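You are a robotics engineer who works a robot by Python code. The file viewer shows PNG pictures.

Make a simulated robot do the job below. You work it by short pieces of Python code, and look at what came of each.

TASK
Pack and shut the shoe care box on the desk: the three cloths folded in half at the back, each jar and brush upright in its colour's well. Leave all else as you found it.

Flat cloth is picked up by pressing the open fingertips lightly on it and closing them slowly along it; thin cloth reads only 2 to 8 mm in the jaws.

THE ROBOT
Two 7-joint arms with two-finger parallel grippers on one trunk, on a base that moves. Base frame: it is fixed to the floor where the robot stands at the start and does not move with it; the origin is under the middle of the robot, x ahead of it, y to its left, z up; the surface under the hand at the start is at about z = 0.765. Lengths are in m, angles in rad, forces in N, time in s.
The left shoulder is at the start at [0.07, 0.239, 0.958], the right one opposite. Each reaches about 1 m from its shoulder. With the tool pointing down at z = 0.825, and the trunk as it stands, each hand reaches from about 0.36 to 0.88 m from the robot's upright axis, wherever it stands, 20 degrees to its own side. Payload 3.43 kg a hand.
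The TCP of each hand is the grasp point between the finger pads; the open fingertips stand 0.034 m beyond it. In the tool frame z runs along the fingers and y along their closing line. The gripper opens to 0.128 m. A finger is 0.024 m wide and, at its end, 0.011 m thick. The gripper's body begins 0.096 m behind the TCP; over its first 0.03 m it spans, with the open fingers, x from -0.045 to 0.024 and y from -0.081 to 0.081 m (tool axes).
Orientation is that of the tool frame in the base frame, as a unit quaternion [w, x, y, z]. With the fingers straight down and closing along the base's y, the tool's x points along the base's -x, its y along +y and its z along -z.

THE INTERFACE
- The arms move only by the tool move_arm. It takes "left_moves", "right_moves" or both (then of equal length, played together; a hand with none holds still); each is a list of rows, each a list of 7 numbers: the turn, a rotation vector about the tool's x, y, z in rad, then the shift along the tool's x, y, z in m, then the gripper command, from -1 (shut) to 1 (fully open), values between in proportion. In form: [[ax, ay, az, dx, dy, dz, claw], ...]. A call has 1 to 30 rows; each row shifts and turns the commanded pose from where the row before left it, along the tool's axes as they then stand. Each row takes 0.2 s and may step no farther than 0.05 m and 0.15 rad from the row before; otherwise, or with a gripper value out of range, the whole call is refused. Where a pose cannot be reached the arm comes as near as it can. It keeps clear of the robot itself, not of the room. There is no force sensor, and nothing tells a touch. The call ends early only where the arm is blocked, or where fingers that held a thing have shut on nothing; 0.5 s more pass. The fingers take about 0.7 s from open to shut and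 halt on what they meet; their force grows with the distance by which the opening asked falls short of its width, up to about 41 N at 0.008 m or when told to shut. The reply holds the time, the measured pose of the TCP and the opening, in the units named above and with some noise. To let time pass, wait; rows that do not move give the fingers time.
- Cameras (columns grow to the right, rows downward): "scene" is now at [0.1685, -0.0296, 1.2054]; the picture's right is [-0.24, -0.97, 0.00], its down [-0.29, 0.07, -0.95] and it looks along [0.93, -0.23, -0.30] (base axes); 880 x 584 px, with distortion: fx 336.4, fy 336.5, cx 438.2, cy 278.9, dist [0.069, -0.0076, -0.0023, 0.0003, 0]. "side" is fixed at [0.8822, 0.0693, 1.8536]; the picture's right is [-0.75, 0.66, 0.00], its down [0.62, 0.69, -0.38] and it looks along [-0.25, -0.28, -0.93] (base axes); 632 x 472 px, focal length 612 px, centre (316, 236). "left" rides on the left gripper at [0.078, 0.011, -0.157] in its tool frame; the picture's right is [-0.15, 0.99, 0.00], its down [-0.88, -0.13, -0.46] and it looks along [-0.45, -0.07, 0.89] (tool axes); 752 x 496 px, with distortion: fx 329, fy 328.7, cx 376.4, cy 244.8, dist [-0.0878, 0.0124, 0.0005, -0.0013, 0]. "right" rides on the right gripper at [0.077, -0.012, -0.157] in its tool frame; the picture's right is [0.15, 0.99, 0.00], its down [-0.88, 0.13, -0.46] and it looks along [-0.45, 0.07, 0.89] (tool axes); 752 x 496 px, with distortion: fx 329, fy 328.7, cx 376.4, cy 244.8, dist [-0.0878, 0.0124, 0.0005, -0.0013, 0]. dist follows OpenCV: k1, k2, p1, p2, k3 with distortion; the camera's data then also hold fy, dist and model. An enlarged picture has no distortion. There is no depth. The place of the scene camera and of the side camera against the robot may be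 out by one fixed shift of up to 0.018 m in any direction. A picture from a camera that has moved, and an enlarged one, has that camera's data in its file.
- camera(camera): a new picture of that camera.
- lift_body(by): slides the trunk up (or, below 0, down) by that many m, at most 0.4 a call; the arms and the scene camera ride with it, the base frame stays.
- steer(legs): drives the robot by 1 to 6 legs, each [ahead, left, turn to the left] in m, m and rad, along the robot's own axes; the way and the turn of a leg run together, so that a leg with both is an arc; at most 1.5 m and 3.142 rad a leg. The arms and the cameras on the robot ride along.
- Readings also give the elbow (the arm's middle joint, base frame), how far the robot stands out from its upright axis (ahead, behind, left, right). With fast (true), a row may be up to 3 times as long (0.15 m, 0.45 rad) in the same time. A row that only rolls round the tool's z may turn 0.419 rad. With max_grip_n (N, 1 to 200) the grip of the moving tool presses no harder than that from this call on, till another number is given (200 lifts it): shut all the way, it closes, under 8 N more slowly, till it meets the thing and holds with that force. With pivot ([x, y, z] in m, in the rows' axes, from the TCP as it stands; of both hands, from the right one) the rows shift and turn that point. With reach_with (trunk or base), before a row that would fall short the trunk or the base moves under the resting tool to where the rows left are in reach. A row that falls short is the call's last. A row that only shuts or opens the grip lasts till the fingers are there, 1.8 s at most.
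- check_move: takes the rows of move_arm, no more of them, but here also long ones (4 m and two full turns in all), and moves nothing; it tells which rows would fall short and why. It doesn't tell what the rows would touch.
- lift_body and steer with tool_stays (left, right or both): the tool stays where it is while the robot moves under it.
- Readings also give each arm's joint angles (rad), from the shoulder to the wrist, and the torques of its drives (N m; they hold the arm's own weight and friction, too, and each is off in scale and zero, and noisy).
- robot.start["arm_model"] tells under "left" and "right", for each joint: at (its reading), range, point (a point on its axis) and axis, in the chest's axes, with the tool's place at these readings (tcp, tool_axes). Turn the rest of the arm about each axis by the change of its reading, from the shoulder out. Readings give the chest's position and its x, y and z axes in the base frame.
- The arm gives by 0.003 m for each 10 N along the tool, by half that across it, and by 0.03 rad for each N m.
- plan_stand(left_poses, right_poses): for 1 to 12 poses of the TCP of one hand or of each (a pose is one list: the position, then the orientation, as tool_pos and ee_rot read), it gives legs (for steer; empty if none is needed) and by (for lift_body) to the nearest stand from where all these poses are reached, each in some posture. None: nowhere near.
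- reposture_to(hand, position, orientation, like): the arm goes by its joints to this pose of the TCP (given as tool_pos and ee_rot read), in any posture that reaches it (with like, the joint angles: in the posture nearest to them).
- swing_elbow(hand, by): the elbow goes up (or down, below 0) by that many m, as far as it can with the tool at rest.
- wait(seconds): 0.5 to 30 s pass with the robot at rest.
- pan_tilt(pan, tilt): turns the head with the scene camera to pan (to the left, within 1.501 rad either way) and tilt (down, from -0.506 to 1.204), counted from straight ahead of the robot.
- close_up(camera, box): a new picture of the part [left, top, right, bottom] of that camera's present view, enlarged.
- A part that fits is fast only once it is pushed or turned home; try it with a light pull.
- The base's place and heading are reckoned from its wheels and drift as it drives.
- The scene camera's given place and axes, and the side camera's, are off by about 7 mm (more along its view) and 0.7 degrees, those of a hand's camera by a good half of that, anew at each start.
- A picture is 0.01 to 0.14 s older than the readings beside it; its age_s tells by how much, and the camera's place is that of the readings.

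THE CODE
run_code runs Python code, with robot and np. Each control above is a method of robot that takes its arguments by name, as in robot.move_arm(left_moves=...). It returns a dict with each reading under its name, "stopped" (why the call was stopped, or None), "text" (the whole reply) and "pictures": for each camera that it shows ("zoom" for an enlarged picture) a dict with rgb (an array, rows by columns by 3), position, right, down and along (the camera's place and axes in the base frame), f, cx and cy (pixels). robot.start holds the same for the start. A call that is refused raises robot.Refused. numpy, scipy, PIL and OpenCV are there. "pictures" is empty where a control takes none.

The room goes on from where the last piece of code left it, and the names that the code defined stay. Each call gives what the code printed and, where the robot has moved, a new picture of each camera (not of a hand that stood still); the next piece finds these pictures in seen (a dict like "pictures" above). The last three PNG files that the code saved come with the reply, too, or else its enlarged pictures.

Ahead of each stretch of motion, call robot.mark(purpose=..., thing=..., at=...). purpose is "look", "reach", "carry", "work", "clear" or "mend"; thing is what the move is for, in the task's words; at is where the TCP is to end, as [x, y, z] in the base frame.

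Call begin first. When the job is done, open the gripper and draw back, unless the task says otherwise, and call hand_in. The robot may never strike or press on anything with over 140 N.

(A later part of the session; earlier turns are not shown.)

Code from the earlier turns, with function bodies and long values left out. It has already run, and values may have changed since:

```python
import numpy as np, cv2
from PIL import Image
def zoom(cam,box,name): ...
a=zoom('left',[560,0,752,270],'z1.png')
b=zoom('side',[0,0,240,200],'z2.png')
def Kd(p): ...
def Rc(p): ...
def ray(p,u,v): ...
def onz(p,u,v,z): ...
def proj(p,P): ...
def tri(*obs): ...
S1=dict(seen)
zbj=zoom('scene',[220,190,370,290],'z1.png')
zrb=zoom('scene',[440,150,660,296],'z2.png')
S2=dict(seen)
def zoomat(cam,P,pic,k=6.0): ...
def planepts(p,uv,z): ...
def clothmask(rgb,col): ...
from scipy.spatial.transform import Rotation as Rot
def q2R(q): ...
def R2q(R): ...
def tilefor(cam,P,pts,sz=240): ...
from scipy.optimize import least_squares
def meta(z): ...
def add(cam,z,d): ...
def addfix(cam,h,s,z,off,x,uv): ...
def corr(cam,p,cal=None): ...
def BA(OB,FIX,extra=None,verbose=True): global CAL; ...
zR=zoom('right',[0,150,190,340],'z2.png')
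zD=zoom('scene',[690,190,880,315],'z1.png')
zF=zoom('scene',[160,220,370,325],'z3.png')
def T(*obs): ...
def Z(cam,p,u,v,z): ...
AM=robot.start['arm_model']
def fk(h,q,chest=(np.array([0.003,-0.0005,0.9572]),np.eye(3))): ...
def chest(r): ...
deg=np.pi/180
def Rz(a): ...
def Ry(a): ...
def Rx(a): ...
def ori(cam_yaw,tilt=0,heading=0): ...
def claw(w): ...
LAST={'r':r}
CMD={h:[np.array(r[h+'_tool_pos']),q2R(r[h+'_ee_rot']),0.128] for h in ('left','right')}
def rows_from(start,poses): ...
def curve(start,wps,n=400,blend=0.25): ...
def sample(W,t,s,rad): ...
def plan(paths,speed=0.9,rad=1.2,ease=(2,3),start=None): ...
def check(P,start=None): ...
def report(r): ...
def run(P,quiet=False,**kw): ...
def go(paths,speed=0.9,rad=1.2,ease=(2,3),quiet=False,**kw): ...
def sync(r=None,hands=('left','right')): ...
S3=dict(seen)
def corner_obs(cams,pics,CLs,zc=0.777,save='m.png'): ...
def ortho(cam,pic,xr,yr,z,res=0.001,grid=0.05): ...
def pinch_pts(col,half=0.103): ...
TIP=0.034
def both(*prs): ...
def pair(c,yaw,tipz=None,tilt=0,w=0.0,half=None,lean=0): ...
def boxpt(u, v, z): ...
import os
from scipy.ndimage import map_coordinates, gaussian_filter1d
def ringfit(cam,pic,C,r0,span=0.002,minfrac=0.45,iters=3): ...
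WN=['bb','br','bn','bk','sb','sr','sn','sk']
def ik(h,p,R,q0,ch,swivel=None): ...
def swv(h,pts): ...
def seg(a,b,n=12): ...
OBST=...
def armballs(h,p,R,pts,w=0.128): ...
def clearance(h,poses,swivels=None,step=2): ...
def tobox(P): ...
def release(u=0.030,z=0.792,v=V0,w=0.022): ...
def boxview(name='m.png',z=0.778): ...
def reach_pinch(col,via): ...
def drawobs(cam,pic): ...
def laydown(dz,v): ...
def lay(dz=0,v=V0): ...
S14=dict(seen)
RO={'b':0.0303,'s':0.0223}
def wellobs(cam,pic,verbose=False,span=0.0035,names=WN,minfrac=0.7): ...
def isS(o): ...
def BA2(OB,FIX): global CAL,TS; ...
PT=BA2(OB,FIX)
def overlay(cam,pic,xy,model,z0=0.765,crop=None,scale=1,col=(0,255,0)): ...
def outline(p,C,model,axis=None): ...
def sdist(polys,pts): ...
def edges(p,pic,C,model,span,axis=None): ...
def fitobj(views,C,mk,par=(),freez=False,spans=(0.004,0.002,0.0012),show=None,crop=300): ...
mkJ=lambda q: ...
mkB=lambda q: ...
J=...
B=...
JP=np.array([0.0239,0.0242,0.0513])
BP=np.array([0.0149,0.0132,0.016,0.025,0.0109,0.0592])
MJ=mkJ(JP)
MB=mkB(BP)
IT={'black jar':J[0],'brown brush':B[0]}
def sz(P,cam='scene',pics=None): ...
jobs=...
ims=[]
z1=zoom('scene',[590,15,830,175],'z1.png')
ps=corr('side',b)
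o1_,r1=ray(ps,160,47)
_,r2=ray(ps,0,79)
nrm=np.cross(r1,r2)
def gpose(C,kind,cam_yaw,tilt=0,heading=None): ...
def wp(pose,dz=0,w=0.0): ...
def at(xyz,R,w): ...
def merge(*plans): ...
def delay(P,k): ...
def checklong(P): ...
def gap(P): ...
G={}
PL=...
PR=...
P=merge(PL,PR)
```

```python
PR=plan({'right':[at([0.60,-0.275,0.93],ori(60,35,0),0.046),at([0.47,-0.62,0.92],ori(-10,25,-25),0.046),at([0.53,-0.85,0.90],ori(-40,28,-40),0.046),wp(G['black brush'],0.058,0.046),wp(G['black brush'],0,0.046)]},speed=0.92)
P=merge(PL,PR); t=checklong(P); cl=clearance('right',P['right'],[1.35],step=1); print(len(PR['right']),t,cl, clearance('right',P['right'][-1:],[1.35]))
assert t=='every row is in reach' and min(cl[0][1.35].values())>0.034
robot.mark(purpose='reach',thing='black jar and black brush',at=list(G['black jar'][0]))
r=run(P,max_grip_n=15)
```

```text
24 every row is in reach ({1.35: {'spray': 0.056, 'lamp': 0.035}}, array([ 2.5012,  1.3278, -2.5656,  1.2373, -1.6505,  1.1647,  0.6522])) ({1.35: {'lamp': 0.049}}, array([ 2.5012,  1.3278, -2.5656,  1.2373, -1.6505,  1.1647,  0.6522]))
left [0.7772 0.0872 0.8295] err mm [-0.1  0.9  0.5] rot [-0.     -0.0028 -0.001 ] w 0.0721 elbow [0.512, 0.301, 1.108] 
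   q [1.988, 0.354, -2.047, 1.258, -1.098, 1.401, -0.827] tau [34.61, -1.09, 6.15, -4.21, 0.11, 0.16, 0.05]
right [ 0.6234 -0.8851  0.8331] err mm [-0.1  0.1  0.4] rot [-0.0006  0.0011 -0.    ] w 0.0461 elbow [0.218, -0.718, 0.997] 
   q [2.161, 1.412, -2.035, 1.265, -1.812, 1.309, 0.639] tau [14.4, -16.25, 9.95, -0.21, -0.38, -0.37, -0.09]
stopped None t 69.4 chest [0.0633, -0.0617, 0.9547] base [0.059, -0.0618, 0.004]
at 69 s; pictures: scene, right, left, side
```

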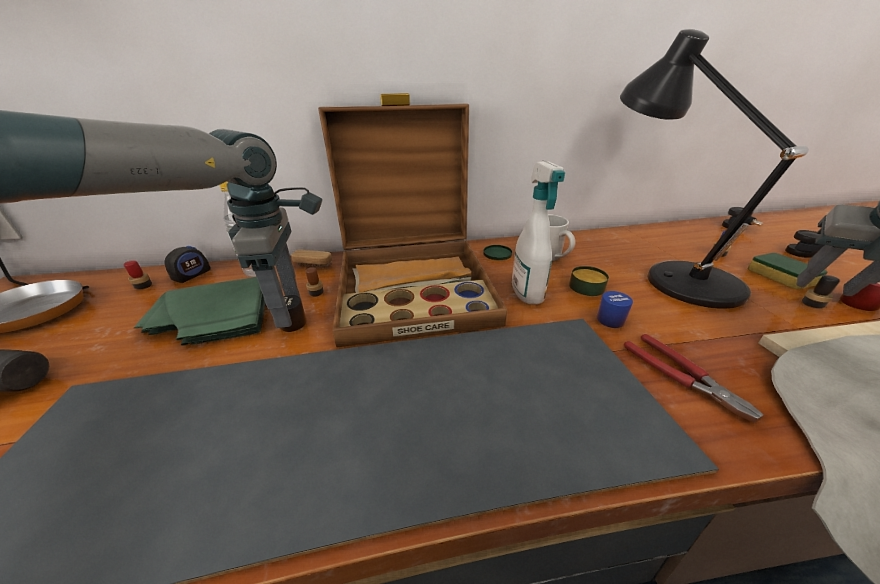

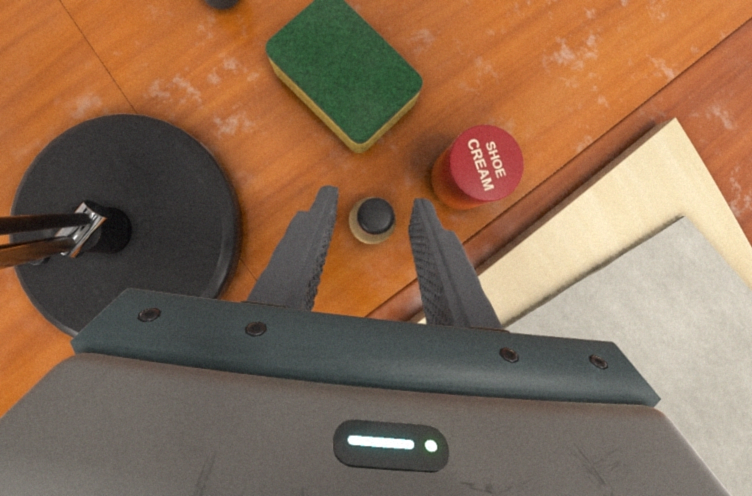

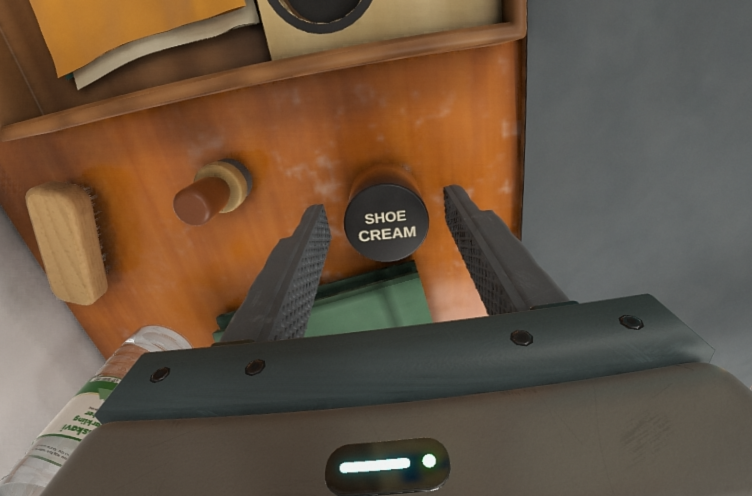

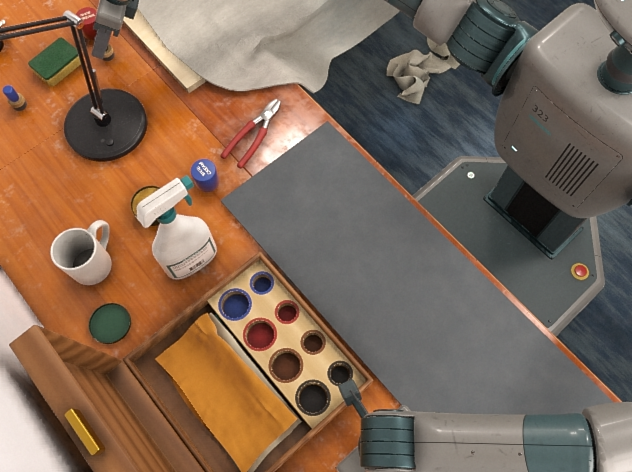

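```python
def edges2(p,pic,C,model,span,axis=None):
    polys=outline(p,C,model,axis); scale=p['f']/((C-p['position'])@p['along']); out=[]
    img=np.log(pic['rgb'].astype(np.float32)+15); H,W=img.shape[:2]
    for j,P_ in enumerate(polys):
        Q=np.vstack([P_,P_[:1]]); s=np.r_[0,np.cumsum(np.linalg.norm(np.diff(Q,axis=0),axis=1))]; t=np.arange(0,s[-1],0.0012*scale)
        A=np.c_[np.interp(t,s,Q[:,0]),np.interp(t,s,Q[:,1])]; d=np.roll(A,-1,0)-np.roll(A,1,0); n=np.c_[d[:,1],-d[:,0]]; n/=np.linalg.norm(n,axis=1)[:,None]
        if ((A-A.mean(0))*n).sum()<0: n=-n
        k=np.ones(len(A),bool)
        if j<len(polys)-1: k&=sdist(polys[j+1:],A)>0.0003*scale
        if j>0:   # the foot of an upper part is sunk in the part below: skip it
            foot=proj(p,C+(np.eye(3) if axis is None else axis)@np.array([0,0,model[j][1]]))[0]; top=proj(p,C+(np.eye(3) if axis is None else axis)@np.array([0,0,model[j][2]]))[0]
            dd=(top-foot)/np.linalg.norm(top-foot)
            if j==len(polys)-1: k&=~((n@dd<-0.3)&(sdist(polys[:j],A)<0.0003*scale))
        A=A[k];n=n[k]
        if len(A)==0: out.append(np.zeros((0,2))); continue
        ds=np.linspace(-span,span,41)*scale; U=A[:,None]+n[:,None]*ds[None,:,None]; ok=((U[...,0]>1)&(U[...,0]<W-2)&(U[...,1]>1)&(U[...,1]<H-2)).all(1)
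        prof=np.stack([map_coordinates(img[...,c],[U[...,1],U[...,0]],order=1,mode='nearest') for c in range(3)],-1)
        g=gaussian_filter1d(prof,max(1,0.9/(ds[1]-ds[0])),axis=1,order=1); g=np.linalg.norm(g,axis=2)+2*np.linalg.norm(g-g.mean(2,keepdims=True),axis=2)
        i=g.argmax(1); ok&=(i>1)&(i<39)&(g.max(1)>2*np.median(g,axis=1))&(g.max(1)*0.001*scale/(ds[1]-ds[0])>0.25)
        out.append(U[np.arange(len(A)),i][ok])
    return out,scale
def fit2(views,C,model,free='xy',spans=(0.003,0.0016,0.001),show=None,crop=300,axis=None):
    """free: 'xy' or 'xyt' (with tilt about the item's top)"""
    C=np.array(C,float); V=[(corr(c,p),p) for c,p in views]; A0=np.eye(3) if axis is None else axis; Hh=model[-1][2]
    def un(x):
        A=Rot.from_rotvec([x[2]/Hh,x[3]/Hh,0]).as_matrix()@A0 if len(x)>2 else A0
        return C+np.r_[x[:2],0]+(A0-A)@np.array([0,0,Hh]),A
    x=np.zeros(2 if free=='xy' else 4)
    for sp in spans:
        Cx,A=un(x); E=[edges2(p,pic,Cx,model,sp,A) for p,pic in V]
        def f(x):
            Cx,A=un(x); res=[]
            for (p,_),(es,s) in zip(V,E):
                for P_,e in zip(outline(p,Cx,model,A),es):
                    if len(e): res.append(sdist([P_],e)/s)
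            return np.concatenate(res+[x[2:]*0.3])
        s_=least_squares(f,x,loss='cauchy',f_scale=0.0003,x_scale=0.001,jac=lambda x:np.array([(f(x+1e-4*k)-f(x-1e-4*k))/2e-4 for k in np.eye(len(x))]).T); x=s_.x
    Cx,A=un(x); tiles=[]
    for (p,pic),(es,s) in zip(V,E):
        k=crop/(0.085*s); u,v=proj(p,Cx+[0,0,0.028])[0]; M=np.array([[k,0,crop/2-k*u],[0,k,crop/2-k*v]])
        im=cv2.warpAffine(pic['rgb'],M,(crop,crop),flags=cv2.INTER_CUBIC)
        for P_ in outline(p,Cx,model,A): cv2.polylines(im,[((P_*k+M[:,2])*16).astype(np.int32)],True,(0,255,0),1,cv2.LINE_AA,4)
        tiles.append(im)
    if show is not None: show+=tiles
    return Cx,A,(round(float(np.median(np.abs(s_.fun))*1000),2),len(s_.fun))
MOD={'jar':MJ,'brush':MB}
def snap(cam): return robot.camera(camera=cam)['pictures'][cam]
def zat(cam,P,k=3.5):
    return zoomat(cam,np.array(P,float),corr(cam,snap(cam)),k)
def locate(h,name,show=None,C=None,spans=(0.003,0.0016,0.001)):
    C=IT[name] if C is None else C; z=zat(h,C+[0,0,0.03])
    Cx,_,e=fit2([(h,z)],C,MOD[name.split()[1]],show=show,spans=spans)
    print(name,'at',Cx,'vs plan (tool x,y mm)',np.round(1000*CMD[h][1].T@(Cx-C),1)[:2],e); return Cx
def save(tiles,name='m.png'):
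    while len(tiles)>4 and len(tiles)%4: tiles=tiles+[np.zeros_like(tiles[0])]
    Image.fromarray(np.vstack([np.hstack(tiles[i:i+4]) for i in range(0,len(tiles),4)])).save(name)
S15=dict(seen); tl=[]
a1=locate('left','black jar',tl); a2=locate('right','black brush',tl); IT['red jar']=locate('right','red jar',tl); IT['brown brush']=locate('left','brown brush',tl)
save(tl)
```

```text
black jar at [0.7772 0.086  0.765 ] vs plan (tool x,y mm) [0.3 0.1] (0.15, 150)
black brush at [ 0.6315 -0.8935  0.765 ] vs plan (tool x,y mm) [1.9 0.2] (0.09, 111)
red jar at [ 0.6161 -0.9688  0.765 ] vs plan (tool x,y mm) [2.7 0.2] (0.2, 160)
brown brush at [0.8791 0.0549 0.765 ] vs plan (tool x,y mm) [-0.   0.5] (0.09, 161)
at 69 s; pictures: m.png
```

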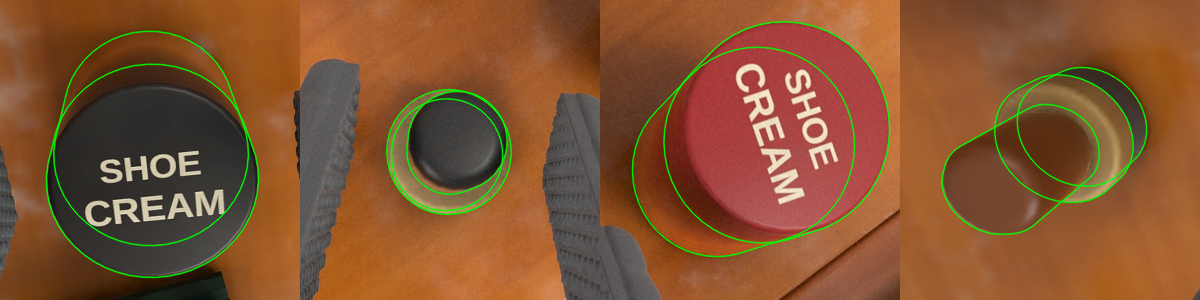

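```python
IT['black jar']=a1; IT['black brush']=a2
def hold(h,w): return (CMD[h][0],CMD[h][1],w)
r=run({'left':[hold('left',0)],'right':[hold('right',0)]},max_grip_n=15)
```

```text
left [0.7772 0.0876 0.8293] err mm [-0.1  1.3  0.3] rot [ 0.0057  0.0028 -0.001 ] w 0.0477 elbow [0.513, 0.299, 1.108] 
   q [1.986, 0.351, -2.047, 1.251, -1.096, 1.41, -0.831] tau [35.0, -0.97, 6.22, -4.55, 0.11, 0.21, 0.04]
right [ 0.6231 -0.8853  0.8334] err mm [-0.4 -0.1  0.7] rot [ 0.0016  0.0002 -0.0014] w 0.0208 elbow [0.218, -0.718, 0.997] 
   q [2.157, 1.412, -2.032, 1.26, -1.806, 1.309, 0.635] tau [13.14, -15.36, 8.93, -0.22, -0.38, -0.31, -0.14]
stopped None t 72.1 chest [0.0631, -0.0614, 0.9547] base [0.059, -0.0617, 0.004]
at 72 s; pictures: scene, right, left, side
```

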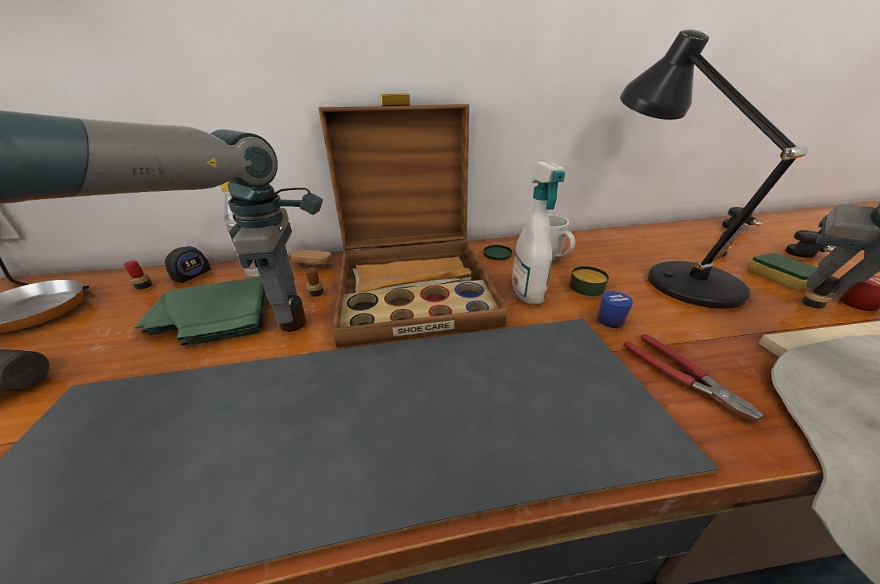

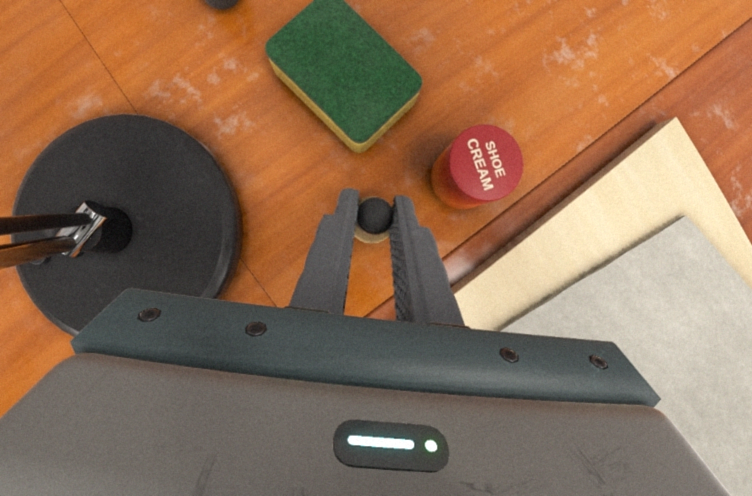

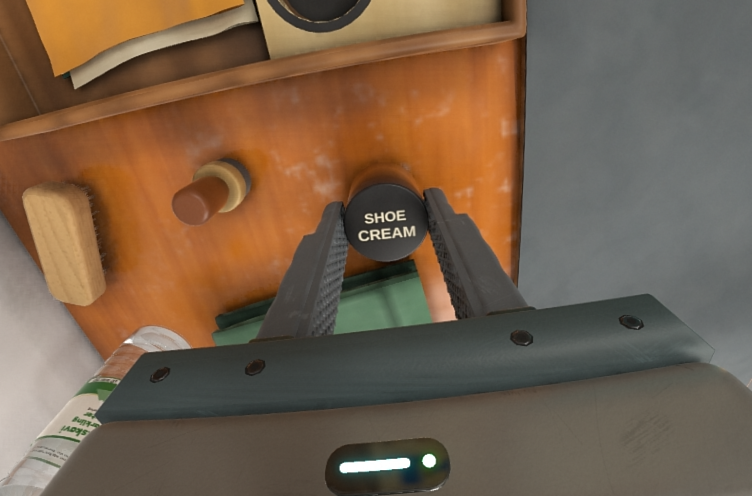

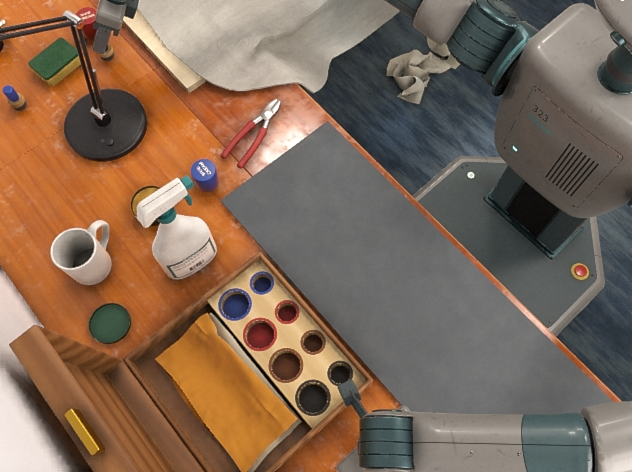

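```python
MOD['jar']=MJ+[(0.0238,0.0497,0.0513,0.0006)]
HELD={}
def note_held(h,name,tl=None):
    z=zat(h,IT[name]+[0,0,0.03]); C,_,e=fit2([(h,z)],IT[name],MOD[name.split()[1]],show=tl,spans=(0.0016,0.001))
    p=corr(h,z); R=Rc(p)
    HELD[h]=dict(name=name,foot_cam=R@(C-p['position']),axis_cam=R@np.eye(3),foot_tool=CMD[h][1].T@(C-CMD[h][0]),R=CMD[h][1].copy())
    print(name,'moved by',np.round(1000*(C-IT[name]),1),e)
def carry(h,foot,yaw=0,w=0.0):
    """TCP pose that holds the item upright with its foot at foot, turned by yaw from the pick"""
    R=Rz(yaw*deg)@HELD[h]['R']; return (np.array(foot,float)-R@HELD[h]['foot_tool'],R,w)
WELL={'black jar':'bk','brown jar':'bn','red jar':'br','blue jar':'bb','black brush':'sk','brown brush':'sn','red brush':'sr','blue brush':'sb'}
def over(name,z): return np.r_[PT[WELL[name]][:2],z]
def up(name,z): return np.r_[IT[name][:2],z]
tl=[]; note_held('left','black jar',tl); note_held('right','black brush',tl); save(tl)
PL=plan({'left':[carry('left',up('black jar',0.83)),carry('left',over('black jar',0.83)),carry('left',over('black jar',0.796))]},speed=0.5,rad=0.5)
PR=plan({'right':[carry('right',up('black brush',0.84)),carry('right',[0.53,-0.84,0.86],5),carry('right',[0.48,-0.62,0.87],25),carry('right',[0.55,-0.36,0.87],55)]},speed=0.9)
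P=merge(PL,PR); t=checklong(P); cl=clearance('right',P['right'],[1.45],step=1); print(len(PL['left']),len(PR['right']),t,cl,gap(P))
assert t=='every row is in reach' and min(cl[0][1.45].values())>0.03
robot.mark(purpose='carry',thing='black jar and black brush',at=list(carry('left',over('black jar',0.771))[0]))
r=run(P)
```

```text
black jar moved by [0.1 0.3 0. ] (0.14, 181)
black brush moved by [0.3 0.2 0. ] (0.16, 91)
11 17 every row is in reach ({1.45: {'lamp': 0.032}}, array([-0.5198,  2.0407,  0.9775,  2.3521, -1.4129,  1.2713,  0.9986])) [0.359, 0.359, 0.359, 0.359, 0.359, 0.359, 0.359, 0.359, 0.359, 0.359, 0.359, 0.359, 0.359, 0.356, 0.329, 0.311, 0.303]
left [ 0.788  -0.0449  0.8606] err mm [-0.2  0.5  0.6] rot [-0.0028  0.     -0.001 ] w 0.0477 elbow [0.53, 0.181, 1.112] 
   q [1.97, 0.073, -2.002, 0.991, -1.019, 1.478, -0.791] tau [36.45, 2.4, 5.52, -4.8, 0.14, 0.15, -0.01]
right [ 0.5379 -0.3627  0.9388] err mm [-0.7 -0.6  1.1] rot [ 0.0017  0.0042 -0.0006] w 0.0208 elbow [0.278, -0.679, 1.092] 
   q [2.342, 1.161, -1.806, 2.361, -1.438, 1.436, 1.026] tau [13.78, -10.47, 8.42, -3.51, -0.59, -0.37, -0.2]
stopped None t 76.1 chest [0.0634, -0.0614, 0.9572] base [0.059, -0.0618, 0.004]
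at 76 s; pictures: scene, right, left, side, m.png
```

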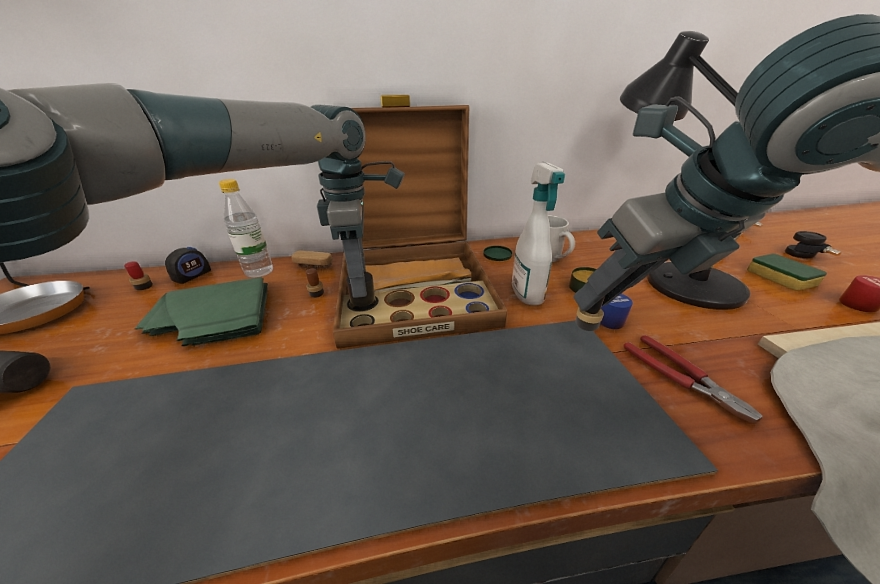

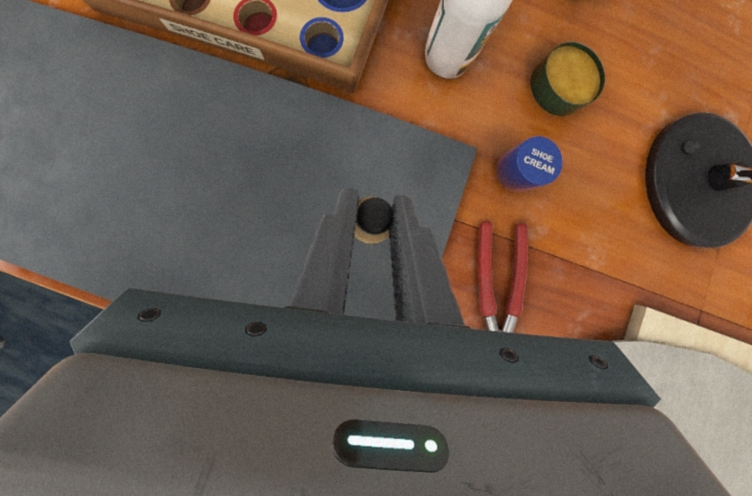

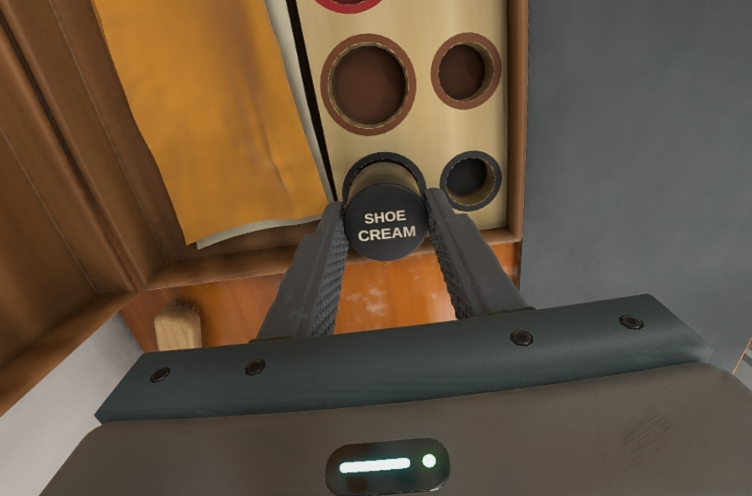

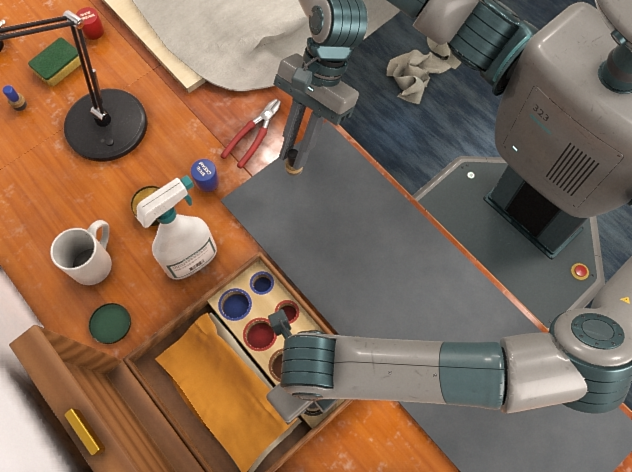

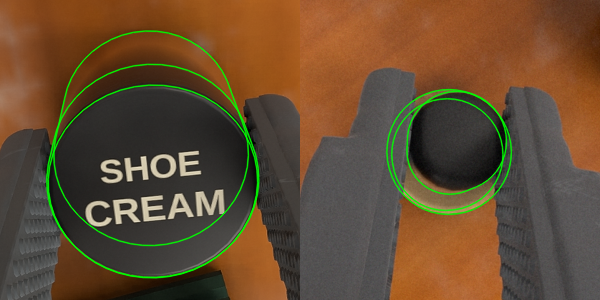

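```python
def align(h,scene=True):
    H_=HELD[h]; name=H_['name']; M=MOD[name.split()[1]]; tl=[]
    full=snap(h); W=PT[WELL[name]]
    z=zoomat(h,W,corr(h,full),2.0); p=corr(h,z); R=Rc(p)
    foot=p['position']+R.T@H_['foot_cam']; A=R.T@H_['axis_cam']
    C,_,e=fit2([(h,z)],foot,M,axis=A,show=tl,spans=(0.0016,0.001),crop=400)
    ds=[]
    for pic in (z,full):
        for n in WN:
            if n==WELL[name] or np.linalg.norm(PT[n]-W)>0.1: continue
            f=ringfit(h,pic,PT[n],RO[n[0]],span=0.003,minfrac=0.3)
            if f: f=ringfit(h,pic,f[0],RO[n[0]],span=0.0015,minfrac=0.6,iters=2)
            if f and abs(f[1]-RO[n[0]])<0.0008: ds.append(f[0]-PT[n]); print(' ',n,np.round(1000*ds[-1][:2],1),round(f[1],4),round(f[2],2),end=';')
    d=np.median(ds,0) if ds else np.zeros(3)
    need=(W+d-foot)*[1,1,0]
    print('\n',name,'foot',foot,'slip mm',np.round(1000*(C-foot),1)[:2],e,'lean',A[:2,2],'need mm',np.round(1000*need,1)[:2])
    if scene:
        zs=zat('scene',foot+[0,0,0.02],6); ps=corr('scene',zs); s=ps['f']/((foot-ps['position'])@ps['along']); k=400/(0.1*s); u,v=proj(ps,foot+[0,0,0.02])[0]
        tl.append(cv2.warpAffine(zs['rgb'],np.array([[k,0,200-k*u],[0,k,200-k*v]]),(400,400),flags=cv2.INTER_CUBIC))
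    save(tl); return need,C-foot,foot
need,slip,foot=align('left')
```

```text
bn [0.1 0.1] 0.0302 0.63;  sk [-0.1  0.1] 0.0223 0.86;  bn [ 0.2 -0.1] 0.0302 1.0;  sn [ 0.1 -0.1] 0.0223 1.0;  sk [ 0.1 -0.2] 0.0222 0.88;
 black jar foot [ 0.7882 -0.0467  0.7963] slip mm [ 0.  -0.1] (0.09, 137) lean [-0.0026  0.0071] need mm [0.1 1.2]
at 76 s; pictures: m.png
```

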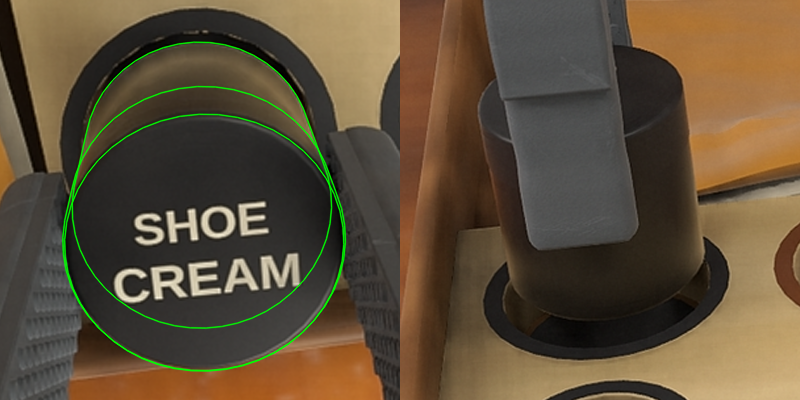

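```python
FLOOR=0.771
def insert(h,need,foot,other=None):
    p,R,_=CMD[h]; D=foot[2]-FLOOR
    poses=[(p+need+np.array([0,0,-d]),R,0.0) for d in (0.002,0.007,0.013,0.019,D-0.002,D)]
    P={h:poses}
    if other: P[other]=[hold(other,0)]*len(poses)
    r=run(P); return r
r=insert('left',need,foot)
need2,slip2,foot2=align('left')
```

```text
left [ 0.7881 -0.0438  0.8373] err mm [-0.1  0.3  2.6] rot [-0.0043 -0.0014 -0.001 ] w 0.0477 elbow [0.534, 0.186, 1.102] 
   q [1.944, 0.084, -2.009, 1.023, -1.04, 1.44, -0.775] tau [33.53, 2.21, 4.69, -3.94, 0.09, 0.46, 0.12]
right [ 0.5378 -0.3626  0.9385] err mm [-0.8 -0.5  0.8] rot [-0.0004  0.0002  0.0007] w 0.0208 elbow [0.278, -0.68, 1.0909] 
   q [2.342, 1.161, -1.806, 2.363, -1.442, 1.435, 1.026] tau [13.84, -10.51, 8.2, -3.01, -0.59, -0.28, -0.08]
stopped None t 77.6 chest [0.0633, -0.0615, 0.9573] base [0.059, -0.0618, 0.004]
  sk [-0.1 -0.1] 0.0223 0.77;  bn [ 0.1 -0.1] 0.0302 1.0;  sn [ 0.1 -0.1] 0.0223 1.0;  sk [ 0.1 -0.2] 0.0222 0.78;
 black jar foot [ 0.7884 -0.0457  0.773 ] slip mm [ 0.  -0.1] (0.2, 146) lean [-0.004  0.008] need mm [-0.1  0.2]
at 78 s; pictures: scene, left, side, m.png
```

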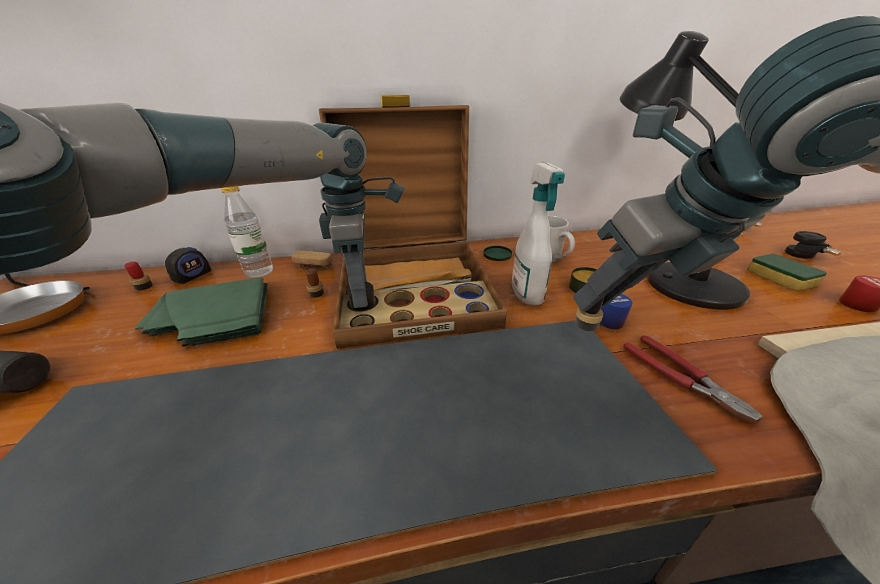

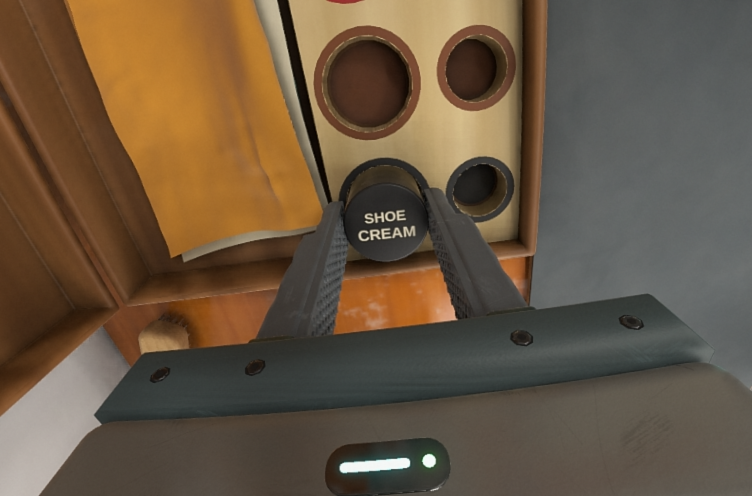

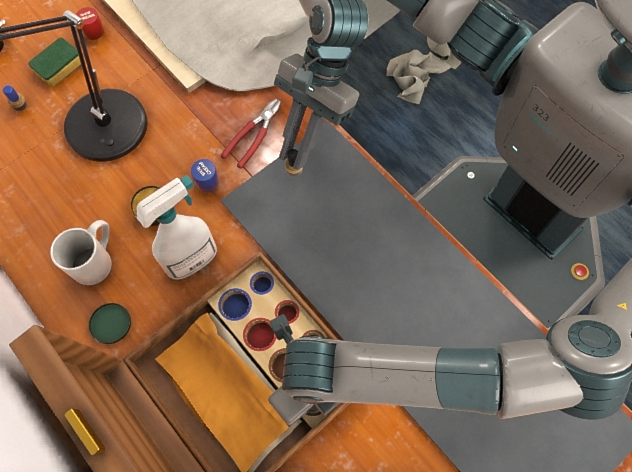

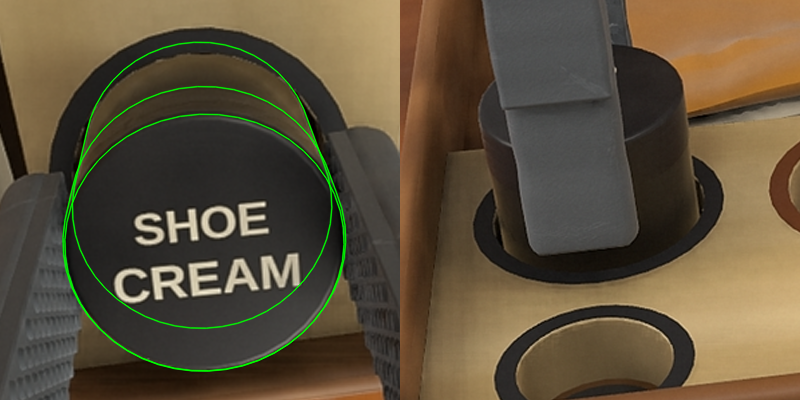

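```python
FLOOR=0.7727
def letgo(h,w,thing):
    robot.mark(purpose='clear',thing=thing,at=list(CMD[h][0]+[0,0,0.06]))
    return run({h:[hold(h,w)]},quiet=True)
def rise(h,dz=0.06,w=None): return (CMD[h][0]+np.array([0,0,dz]),CMD[h][1],CMD[h][2] if w is None else w)
def mk_plans():
    G['brown jar']=gpose(IT['brown jar'],'jar',-85)
    st={'left':(CMD['left'][0],CMD['left'][1],0.062),'right':CMD['right']}
    PL=plan({'left':[rise('left',0.07,0.062),at([0.62,0.30,0.925],ori(-88),0.074),wp(G['brown jar'],0.06,0.074),wp(G['brown jar'],0,0.074)]},speed=0.92,start=st)
    PR=plan({'right':[carry('right',[0.66,-0.12,0.85],65),carry('right',over('black brush',0.835),65),carry('right',over('black brush',0.796),65)]},speed=0.7,rad=0.7)
    return merge(PL,delay(PR,7))
P=mk_plans(); t=checklong(P); g=gap(P); cl=clearance('right',P['right'],[1.3,1.5]); print(len(P['left']),t,g,cl)
assert t=='every row is in reach' and min(g)>0.08
```

```text
22 every row is in reach [0.304, 0.298, 0.309, 0.324, 0.341, 0.359, 0.359, 0.359, 0.359, 0.359, 0.359, 0.359, 0.359, 0.359, 0.359, 0.359, 0.359, 0.359, 0.359, 0.359, 0.359, 0.359] ({1.3: {'spray': 0.142}, 1.5: {'spray': 0.12}}, array([ 1.7887,  0.343 , -1.5487,  1.7709, -1.7868,  1.3985,  1.1131]))
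at 78 s; pictures: scene, side
```

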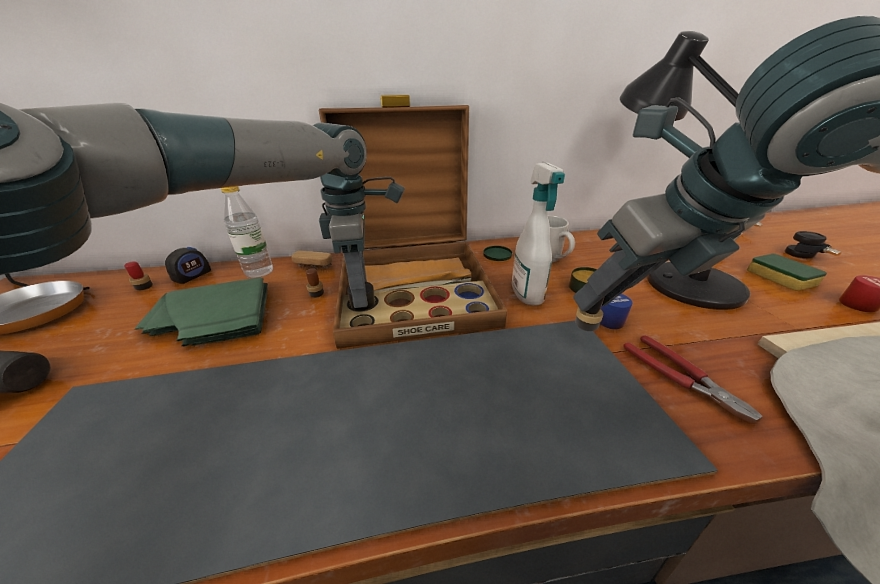

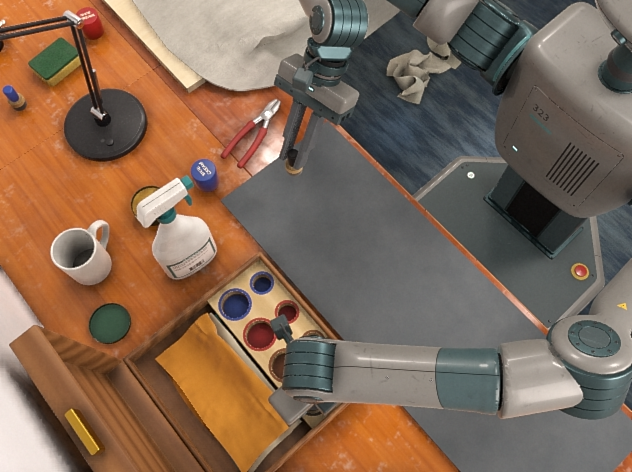

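```python
assert t=='every row is in reach' and min(g)>0.08 and min([9]+[v for d in cl[0].values() for v in d.values()])>0.03
letgo('left',0.062,'black jar')
robot.mark(purpose='carry',thing='black brush; left hand reaches for the brown jar',at=list(carry('right',over('black brush',0.773),65)[0]))
r=run(P)
need,slip,foot=align('right')
tl=[]; a1=locate('left','brown jar',tl,spans=(0.005,0.003,0.0016,0.001)); save(tl,'m2.png')
```

```text
left [0.478  0.6845 0.8294] err mm [0.6 0.8 0.4] rot [-0.0043  0.0012 -0.001 ] w 0.0721 elbow [0.161, 0.608, 0.968] 
   q [2.431, 1.571, -2.119, 1.443, -1.609, 1.878, -1.618] tau [11.55, -17.53, 7.0, -0.5, 0.17, 0.25, 0.11]
right [ 0.7145 -0.0473  0.8634] err mm [-1.1  0.5 -0.3] rot [-0.0044  0.0039 -0.0019] w 0.0208 elbow [0.51, -0.406, 1.126] 
   q [2.009, 0.325, -1.834, 1.782, -1.637, 1.154, 1.155] tau [26.33, 0.95, 9.82, -2.66, -0.61, -0.35, -0.01]
stopped None t 83.8 chest [0.0628, -0.0578, 0.9569] base [0.059, -0.0617, 0.004]
  bn [ 0.7 -0.5] 0.0302 1.0;  bk [ 0.7 -0.4] 0.0302 0.71;  bn [ 0.8 -0.2] 0.0302 1.0;  bk [ 0.8 -0.2] 0.0302 0.71;
 black brush foot [ 0.7255 -0.0445  0.7951] slip mm [-0.3 -0. ] (0.26, 31) lean [0.0003 0.0055] need mm [1.7 0.4]
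brown jar at [0.4773 0.6842 0.765 ] vs plan (tool x,y mm) [-0.5  0. ] (0.19, 199)
at 84 s; pictures: scene, right, left, side, m.png, m2.png
```

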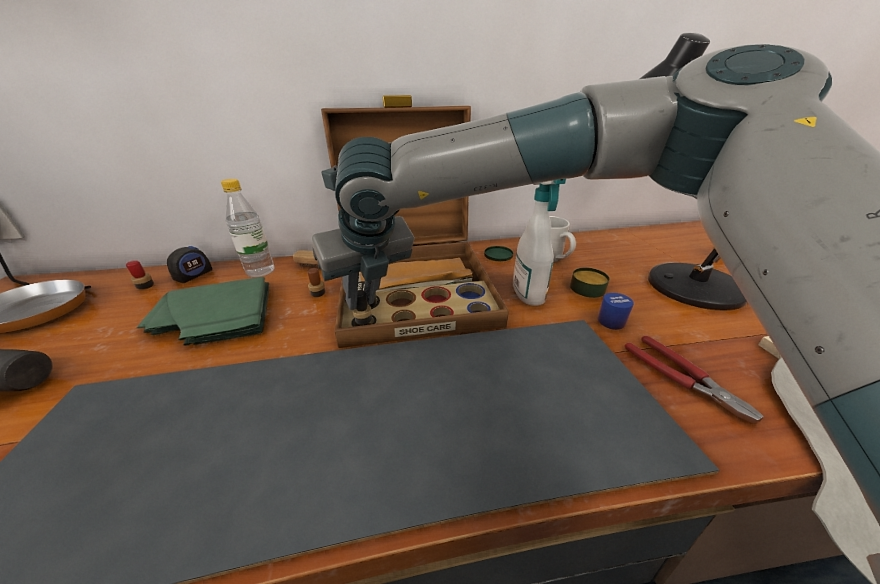

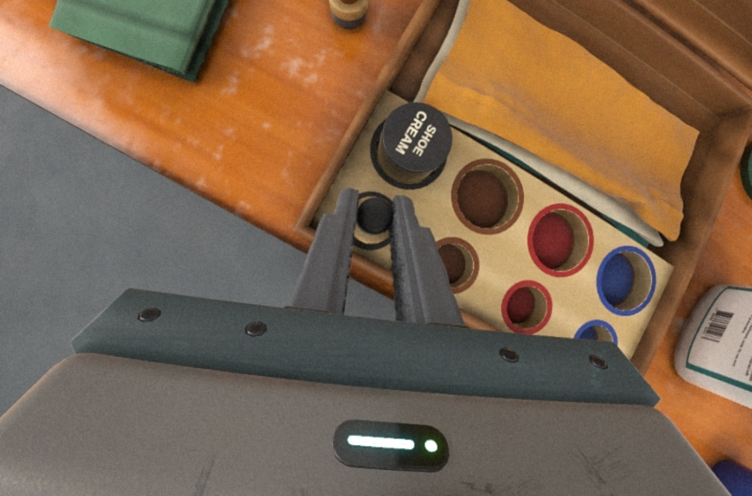

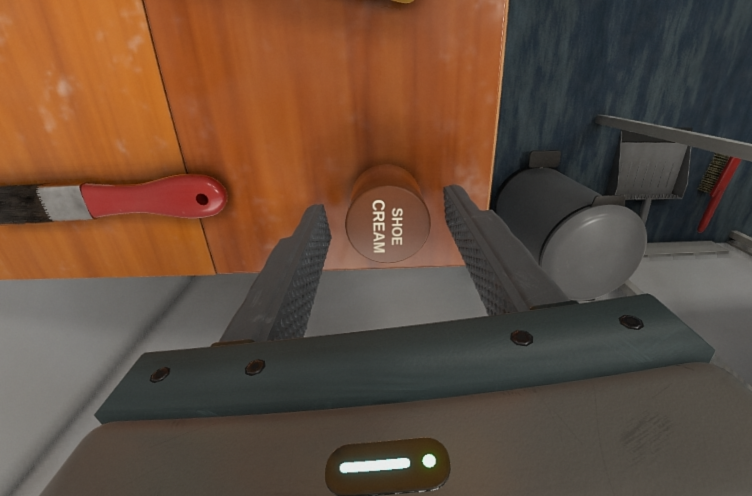

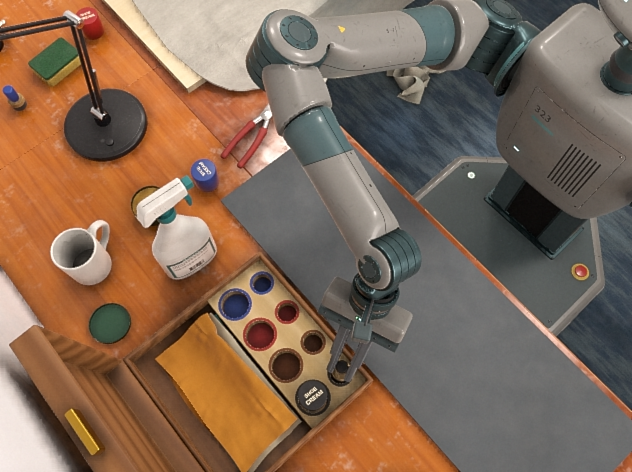

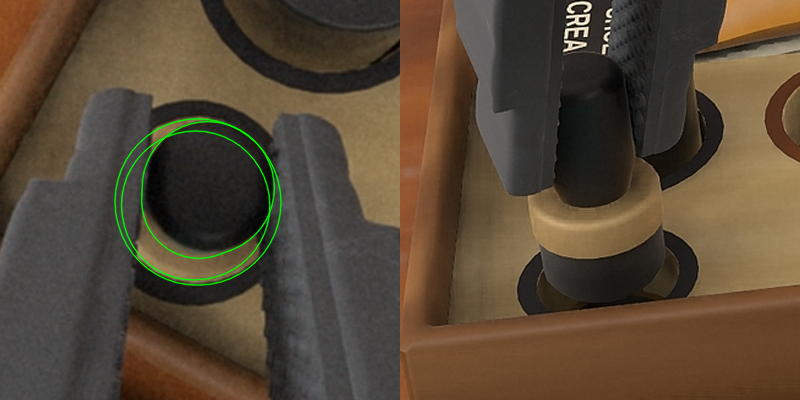

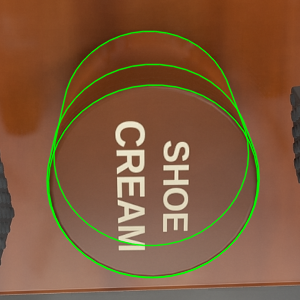

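```python
IT['brown jar']=a1
r=insert('right',need,foot,other='left')
need2,slip2,foot2=align('right')
```

```text
left [0.4777 0.6848 0.8295] err mm [0.3 1.1 0.5] rot [-0.0029  0.0027 -0.001 ] w 0.0474 elbow [0.161, 0.608, 0.968] 
   q [2.426, 1.569, -2.114, 1.442, -1.611, 1.88, -1.62] tau [9.96, -16.26, 7.05, -0.75, 0.22, 0.26, 0.04]
right [ 0.7164 -0.0473  0.8415] err mm [-0.9  0.1  0.3] rot [-0.0044  0.0039 -0.0019] w 0.0208 elbow [0.516, -0.405, 1.113] 
   q [1.976, 0.323, -1.852, 1.792, -1.679, 1.134, 1.178] tau [27.11, -0.51, 10.12, -2.36, -0.48, -0.26, -0.12]
stopped None t 86.3 chest [0.0627, -0.0579, 0.9569] base [0.059, -0.0618, 0.004]
  bn [ 0.8 -0.4] 0.0302 1.0;  bk [ 0.7 -0.4] 0.0302 0.68;  sn [ 0.7 -0.5] 0.0223 0.64;  bn [ 0.9 -0.1] 0.0302 1.0;  bk [ 0.8 -0.2] 0.0302 0.72;  sn [ 0.8 -0.3] 0.0223 0.64;
 black brush foot [ 0.7274 -0.0444  0.7731] slip mm [-0.1  0.2] (0.35, 45) lean [0.0003 0.0055] need mm [-0.1  0.3]
at 86 s; pictures: scene, right, left, side, m.png
```

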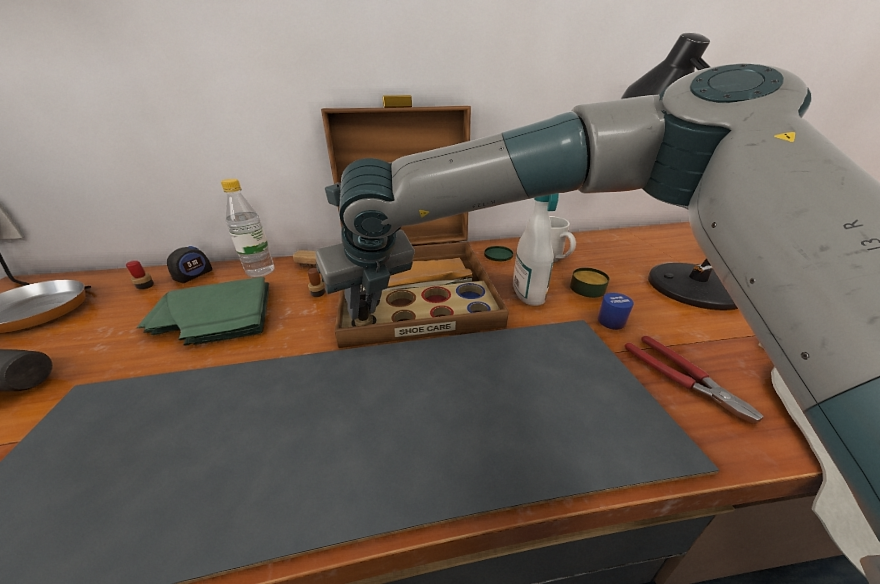

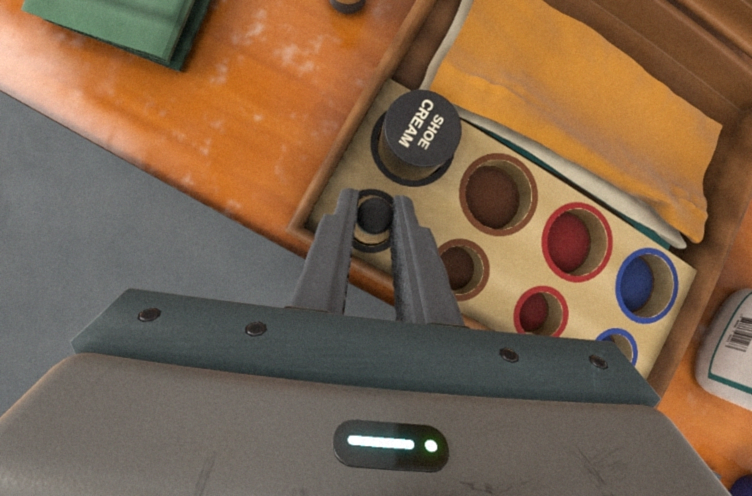

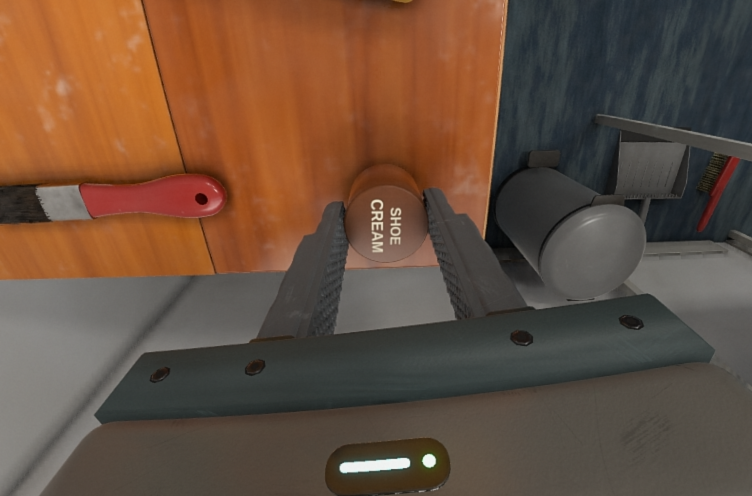

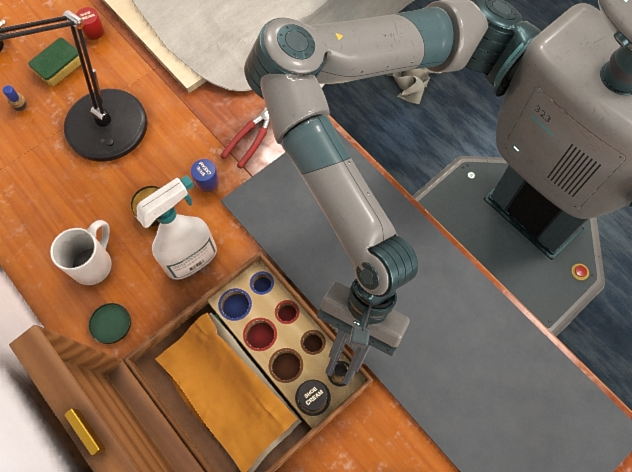

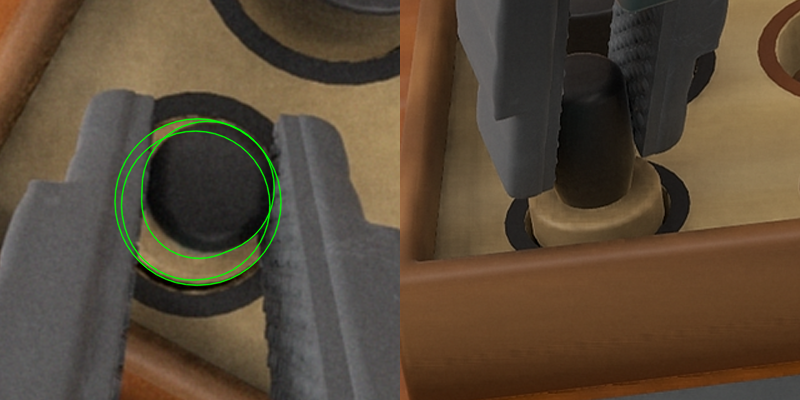

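```python
for uv in [(364,143),(421,85),(268,48)]: X=Z('right',S15['right'],*uv,0.798); print('sponge',X,np.linalg.norm((X-IT['red jar'])[:2]))
for uv in [(676,118),(478,275)]: X=Z('right',S15['right'],*uv,0.783); print('board',X,np.linalg.norm((X-IT['red jar'])[:2]))
note_held('left','brown jar')
G['red jar']=gpose(IT['red jar'],'jar',-50,28)
st={'right':(CMD['right'][0],CMD['right'][1],0.034),'left':CMD['left']}
PR=plan({'right':[rise('right',0.06,0.034),at([0.57,-0.28,0.93],ori(5,28),0.05),at([0.47,-0.62,0.92],ori(-25,28),0.072),at([0.52,-0.87,0.90],ori(-48,28),0.072),wp(G['red jar'],0.058,0.072),wp(G['red jar'],0,0.072)]},speed=0.92,start=st)
PL=plan({'left':[carry('left',up('brown jar',0.85)),carry('left',[0.63,0.25,0.87],-3),carry('left',over('brown jar',0.86),-6.4),carry('left',over('brown jar',0.796),-6.4)]},speed=0.85,rad=0.9)
P=merge(PR,delay(PL,2)); t=checklong(P); g=gap(P); cl=clearance('right',P['right'],[1.2,1.45],step=1); print(len(PR['right']),len(PL['left']),t,min(g),cl)
```

```text
sponge [ 0.6742 -0.9189  0.798 ] 0.07651340957807945
sponge [ 0.6829 -0.9735  0.798 ] 0.06700968506652402
sponge [ 0.7625 -0.9078  0.798 ] 0.15858956909795352
board [ 0.5484 -1.1421  0.783 ] 0.18612243992932756
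board [ 0.5553 -0.9298  0.783 ] 0.07222200787142943
brown jar moved by [0.6 0.1 0. ] (0.16, 196)
27 26 every row is in reach 0.35 ({1.2: {'lamp': 0.09}, 1.45: {'spray': 0.125, 'lamp': 0.09}}, array([-0.9458,  1.8219,  0.8944,  0.931 , -1.6293,  1.1654,  0.477 ]))
at 86 s; pictures: scene, side, 276_zoom.png
```

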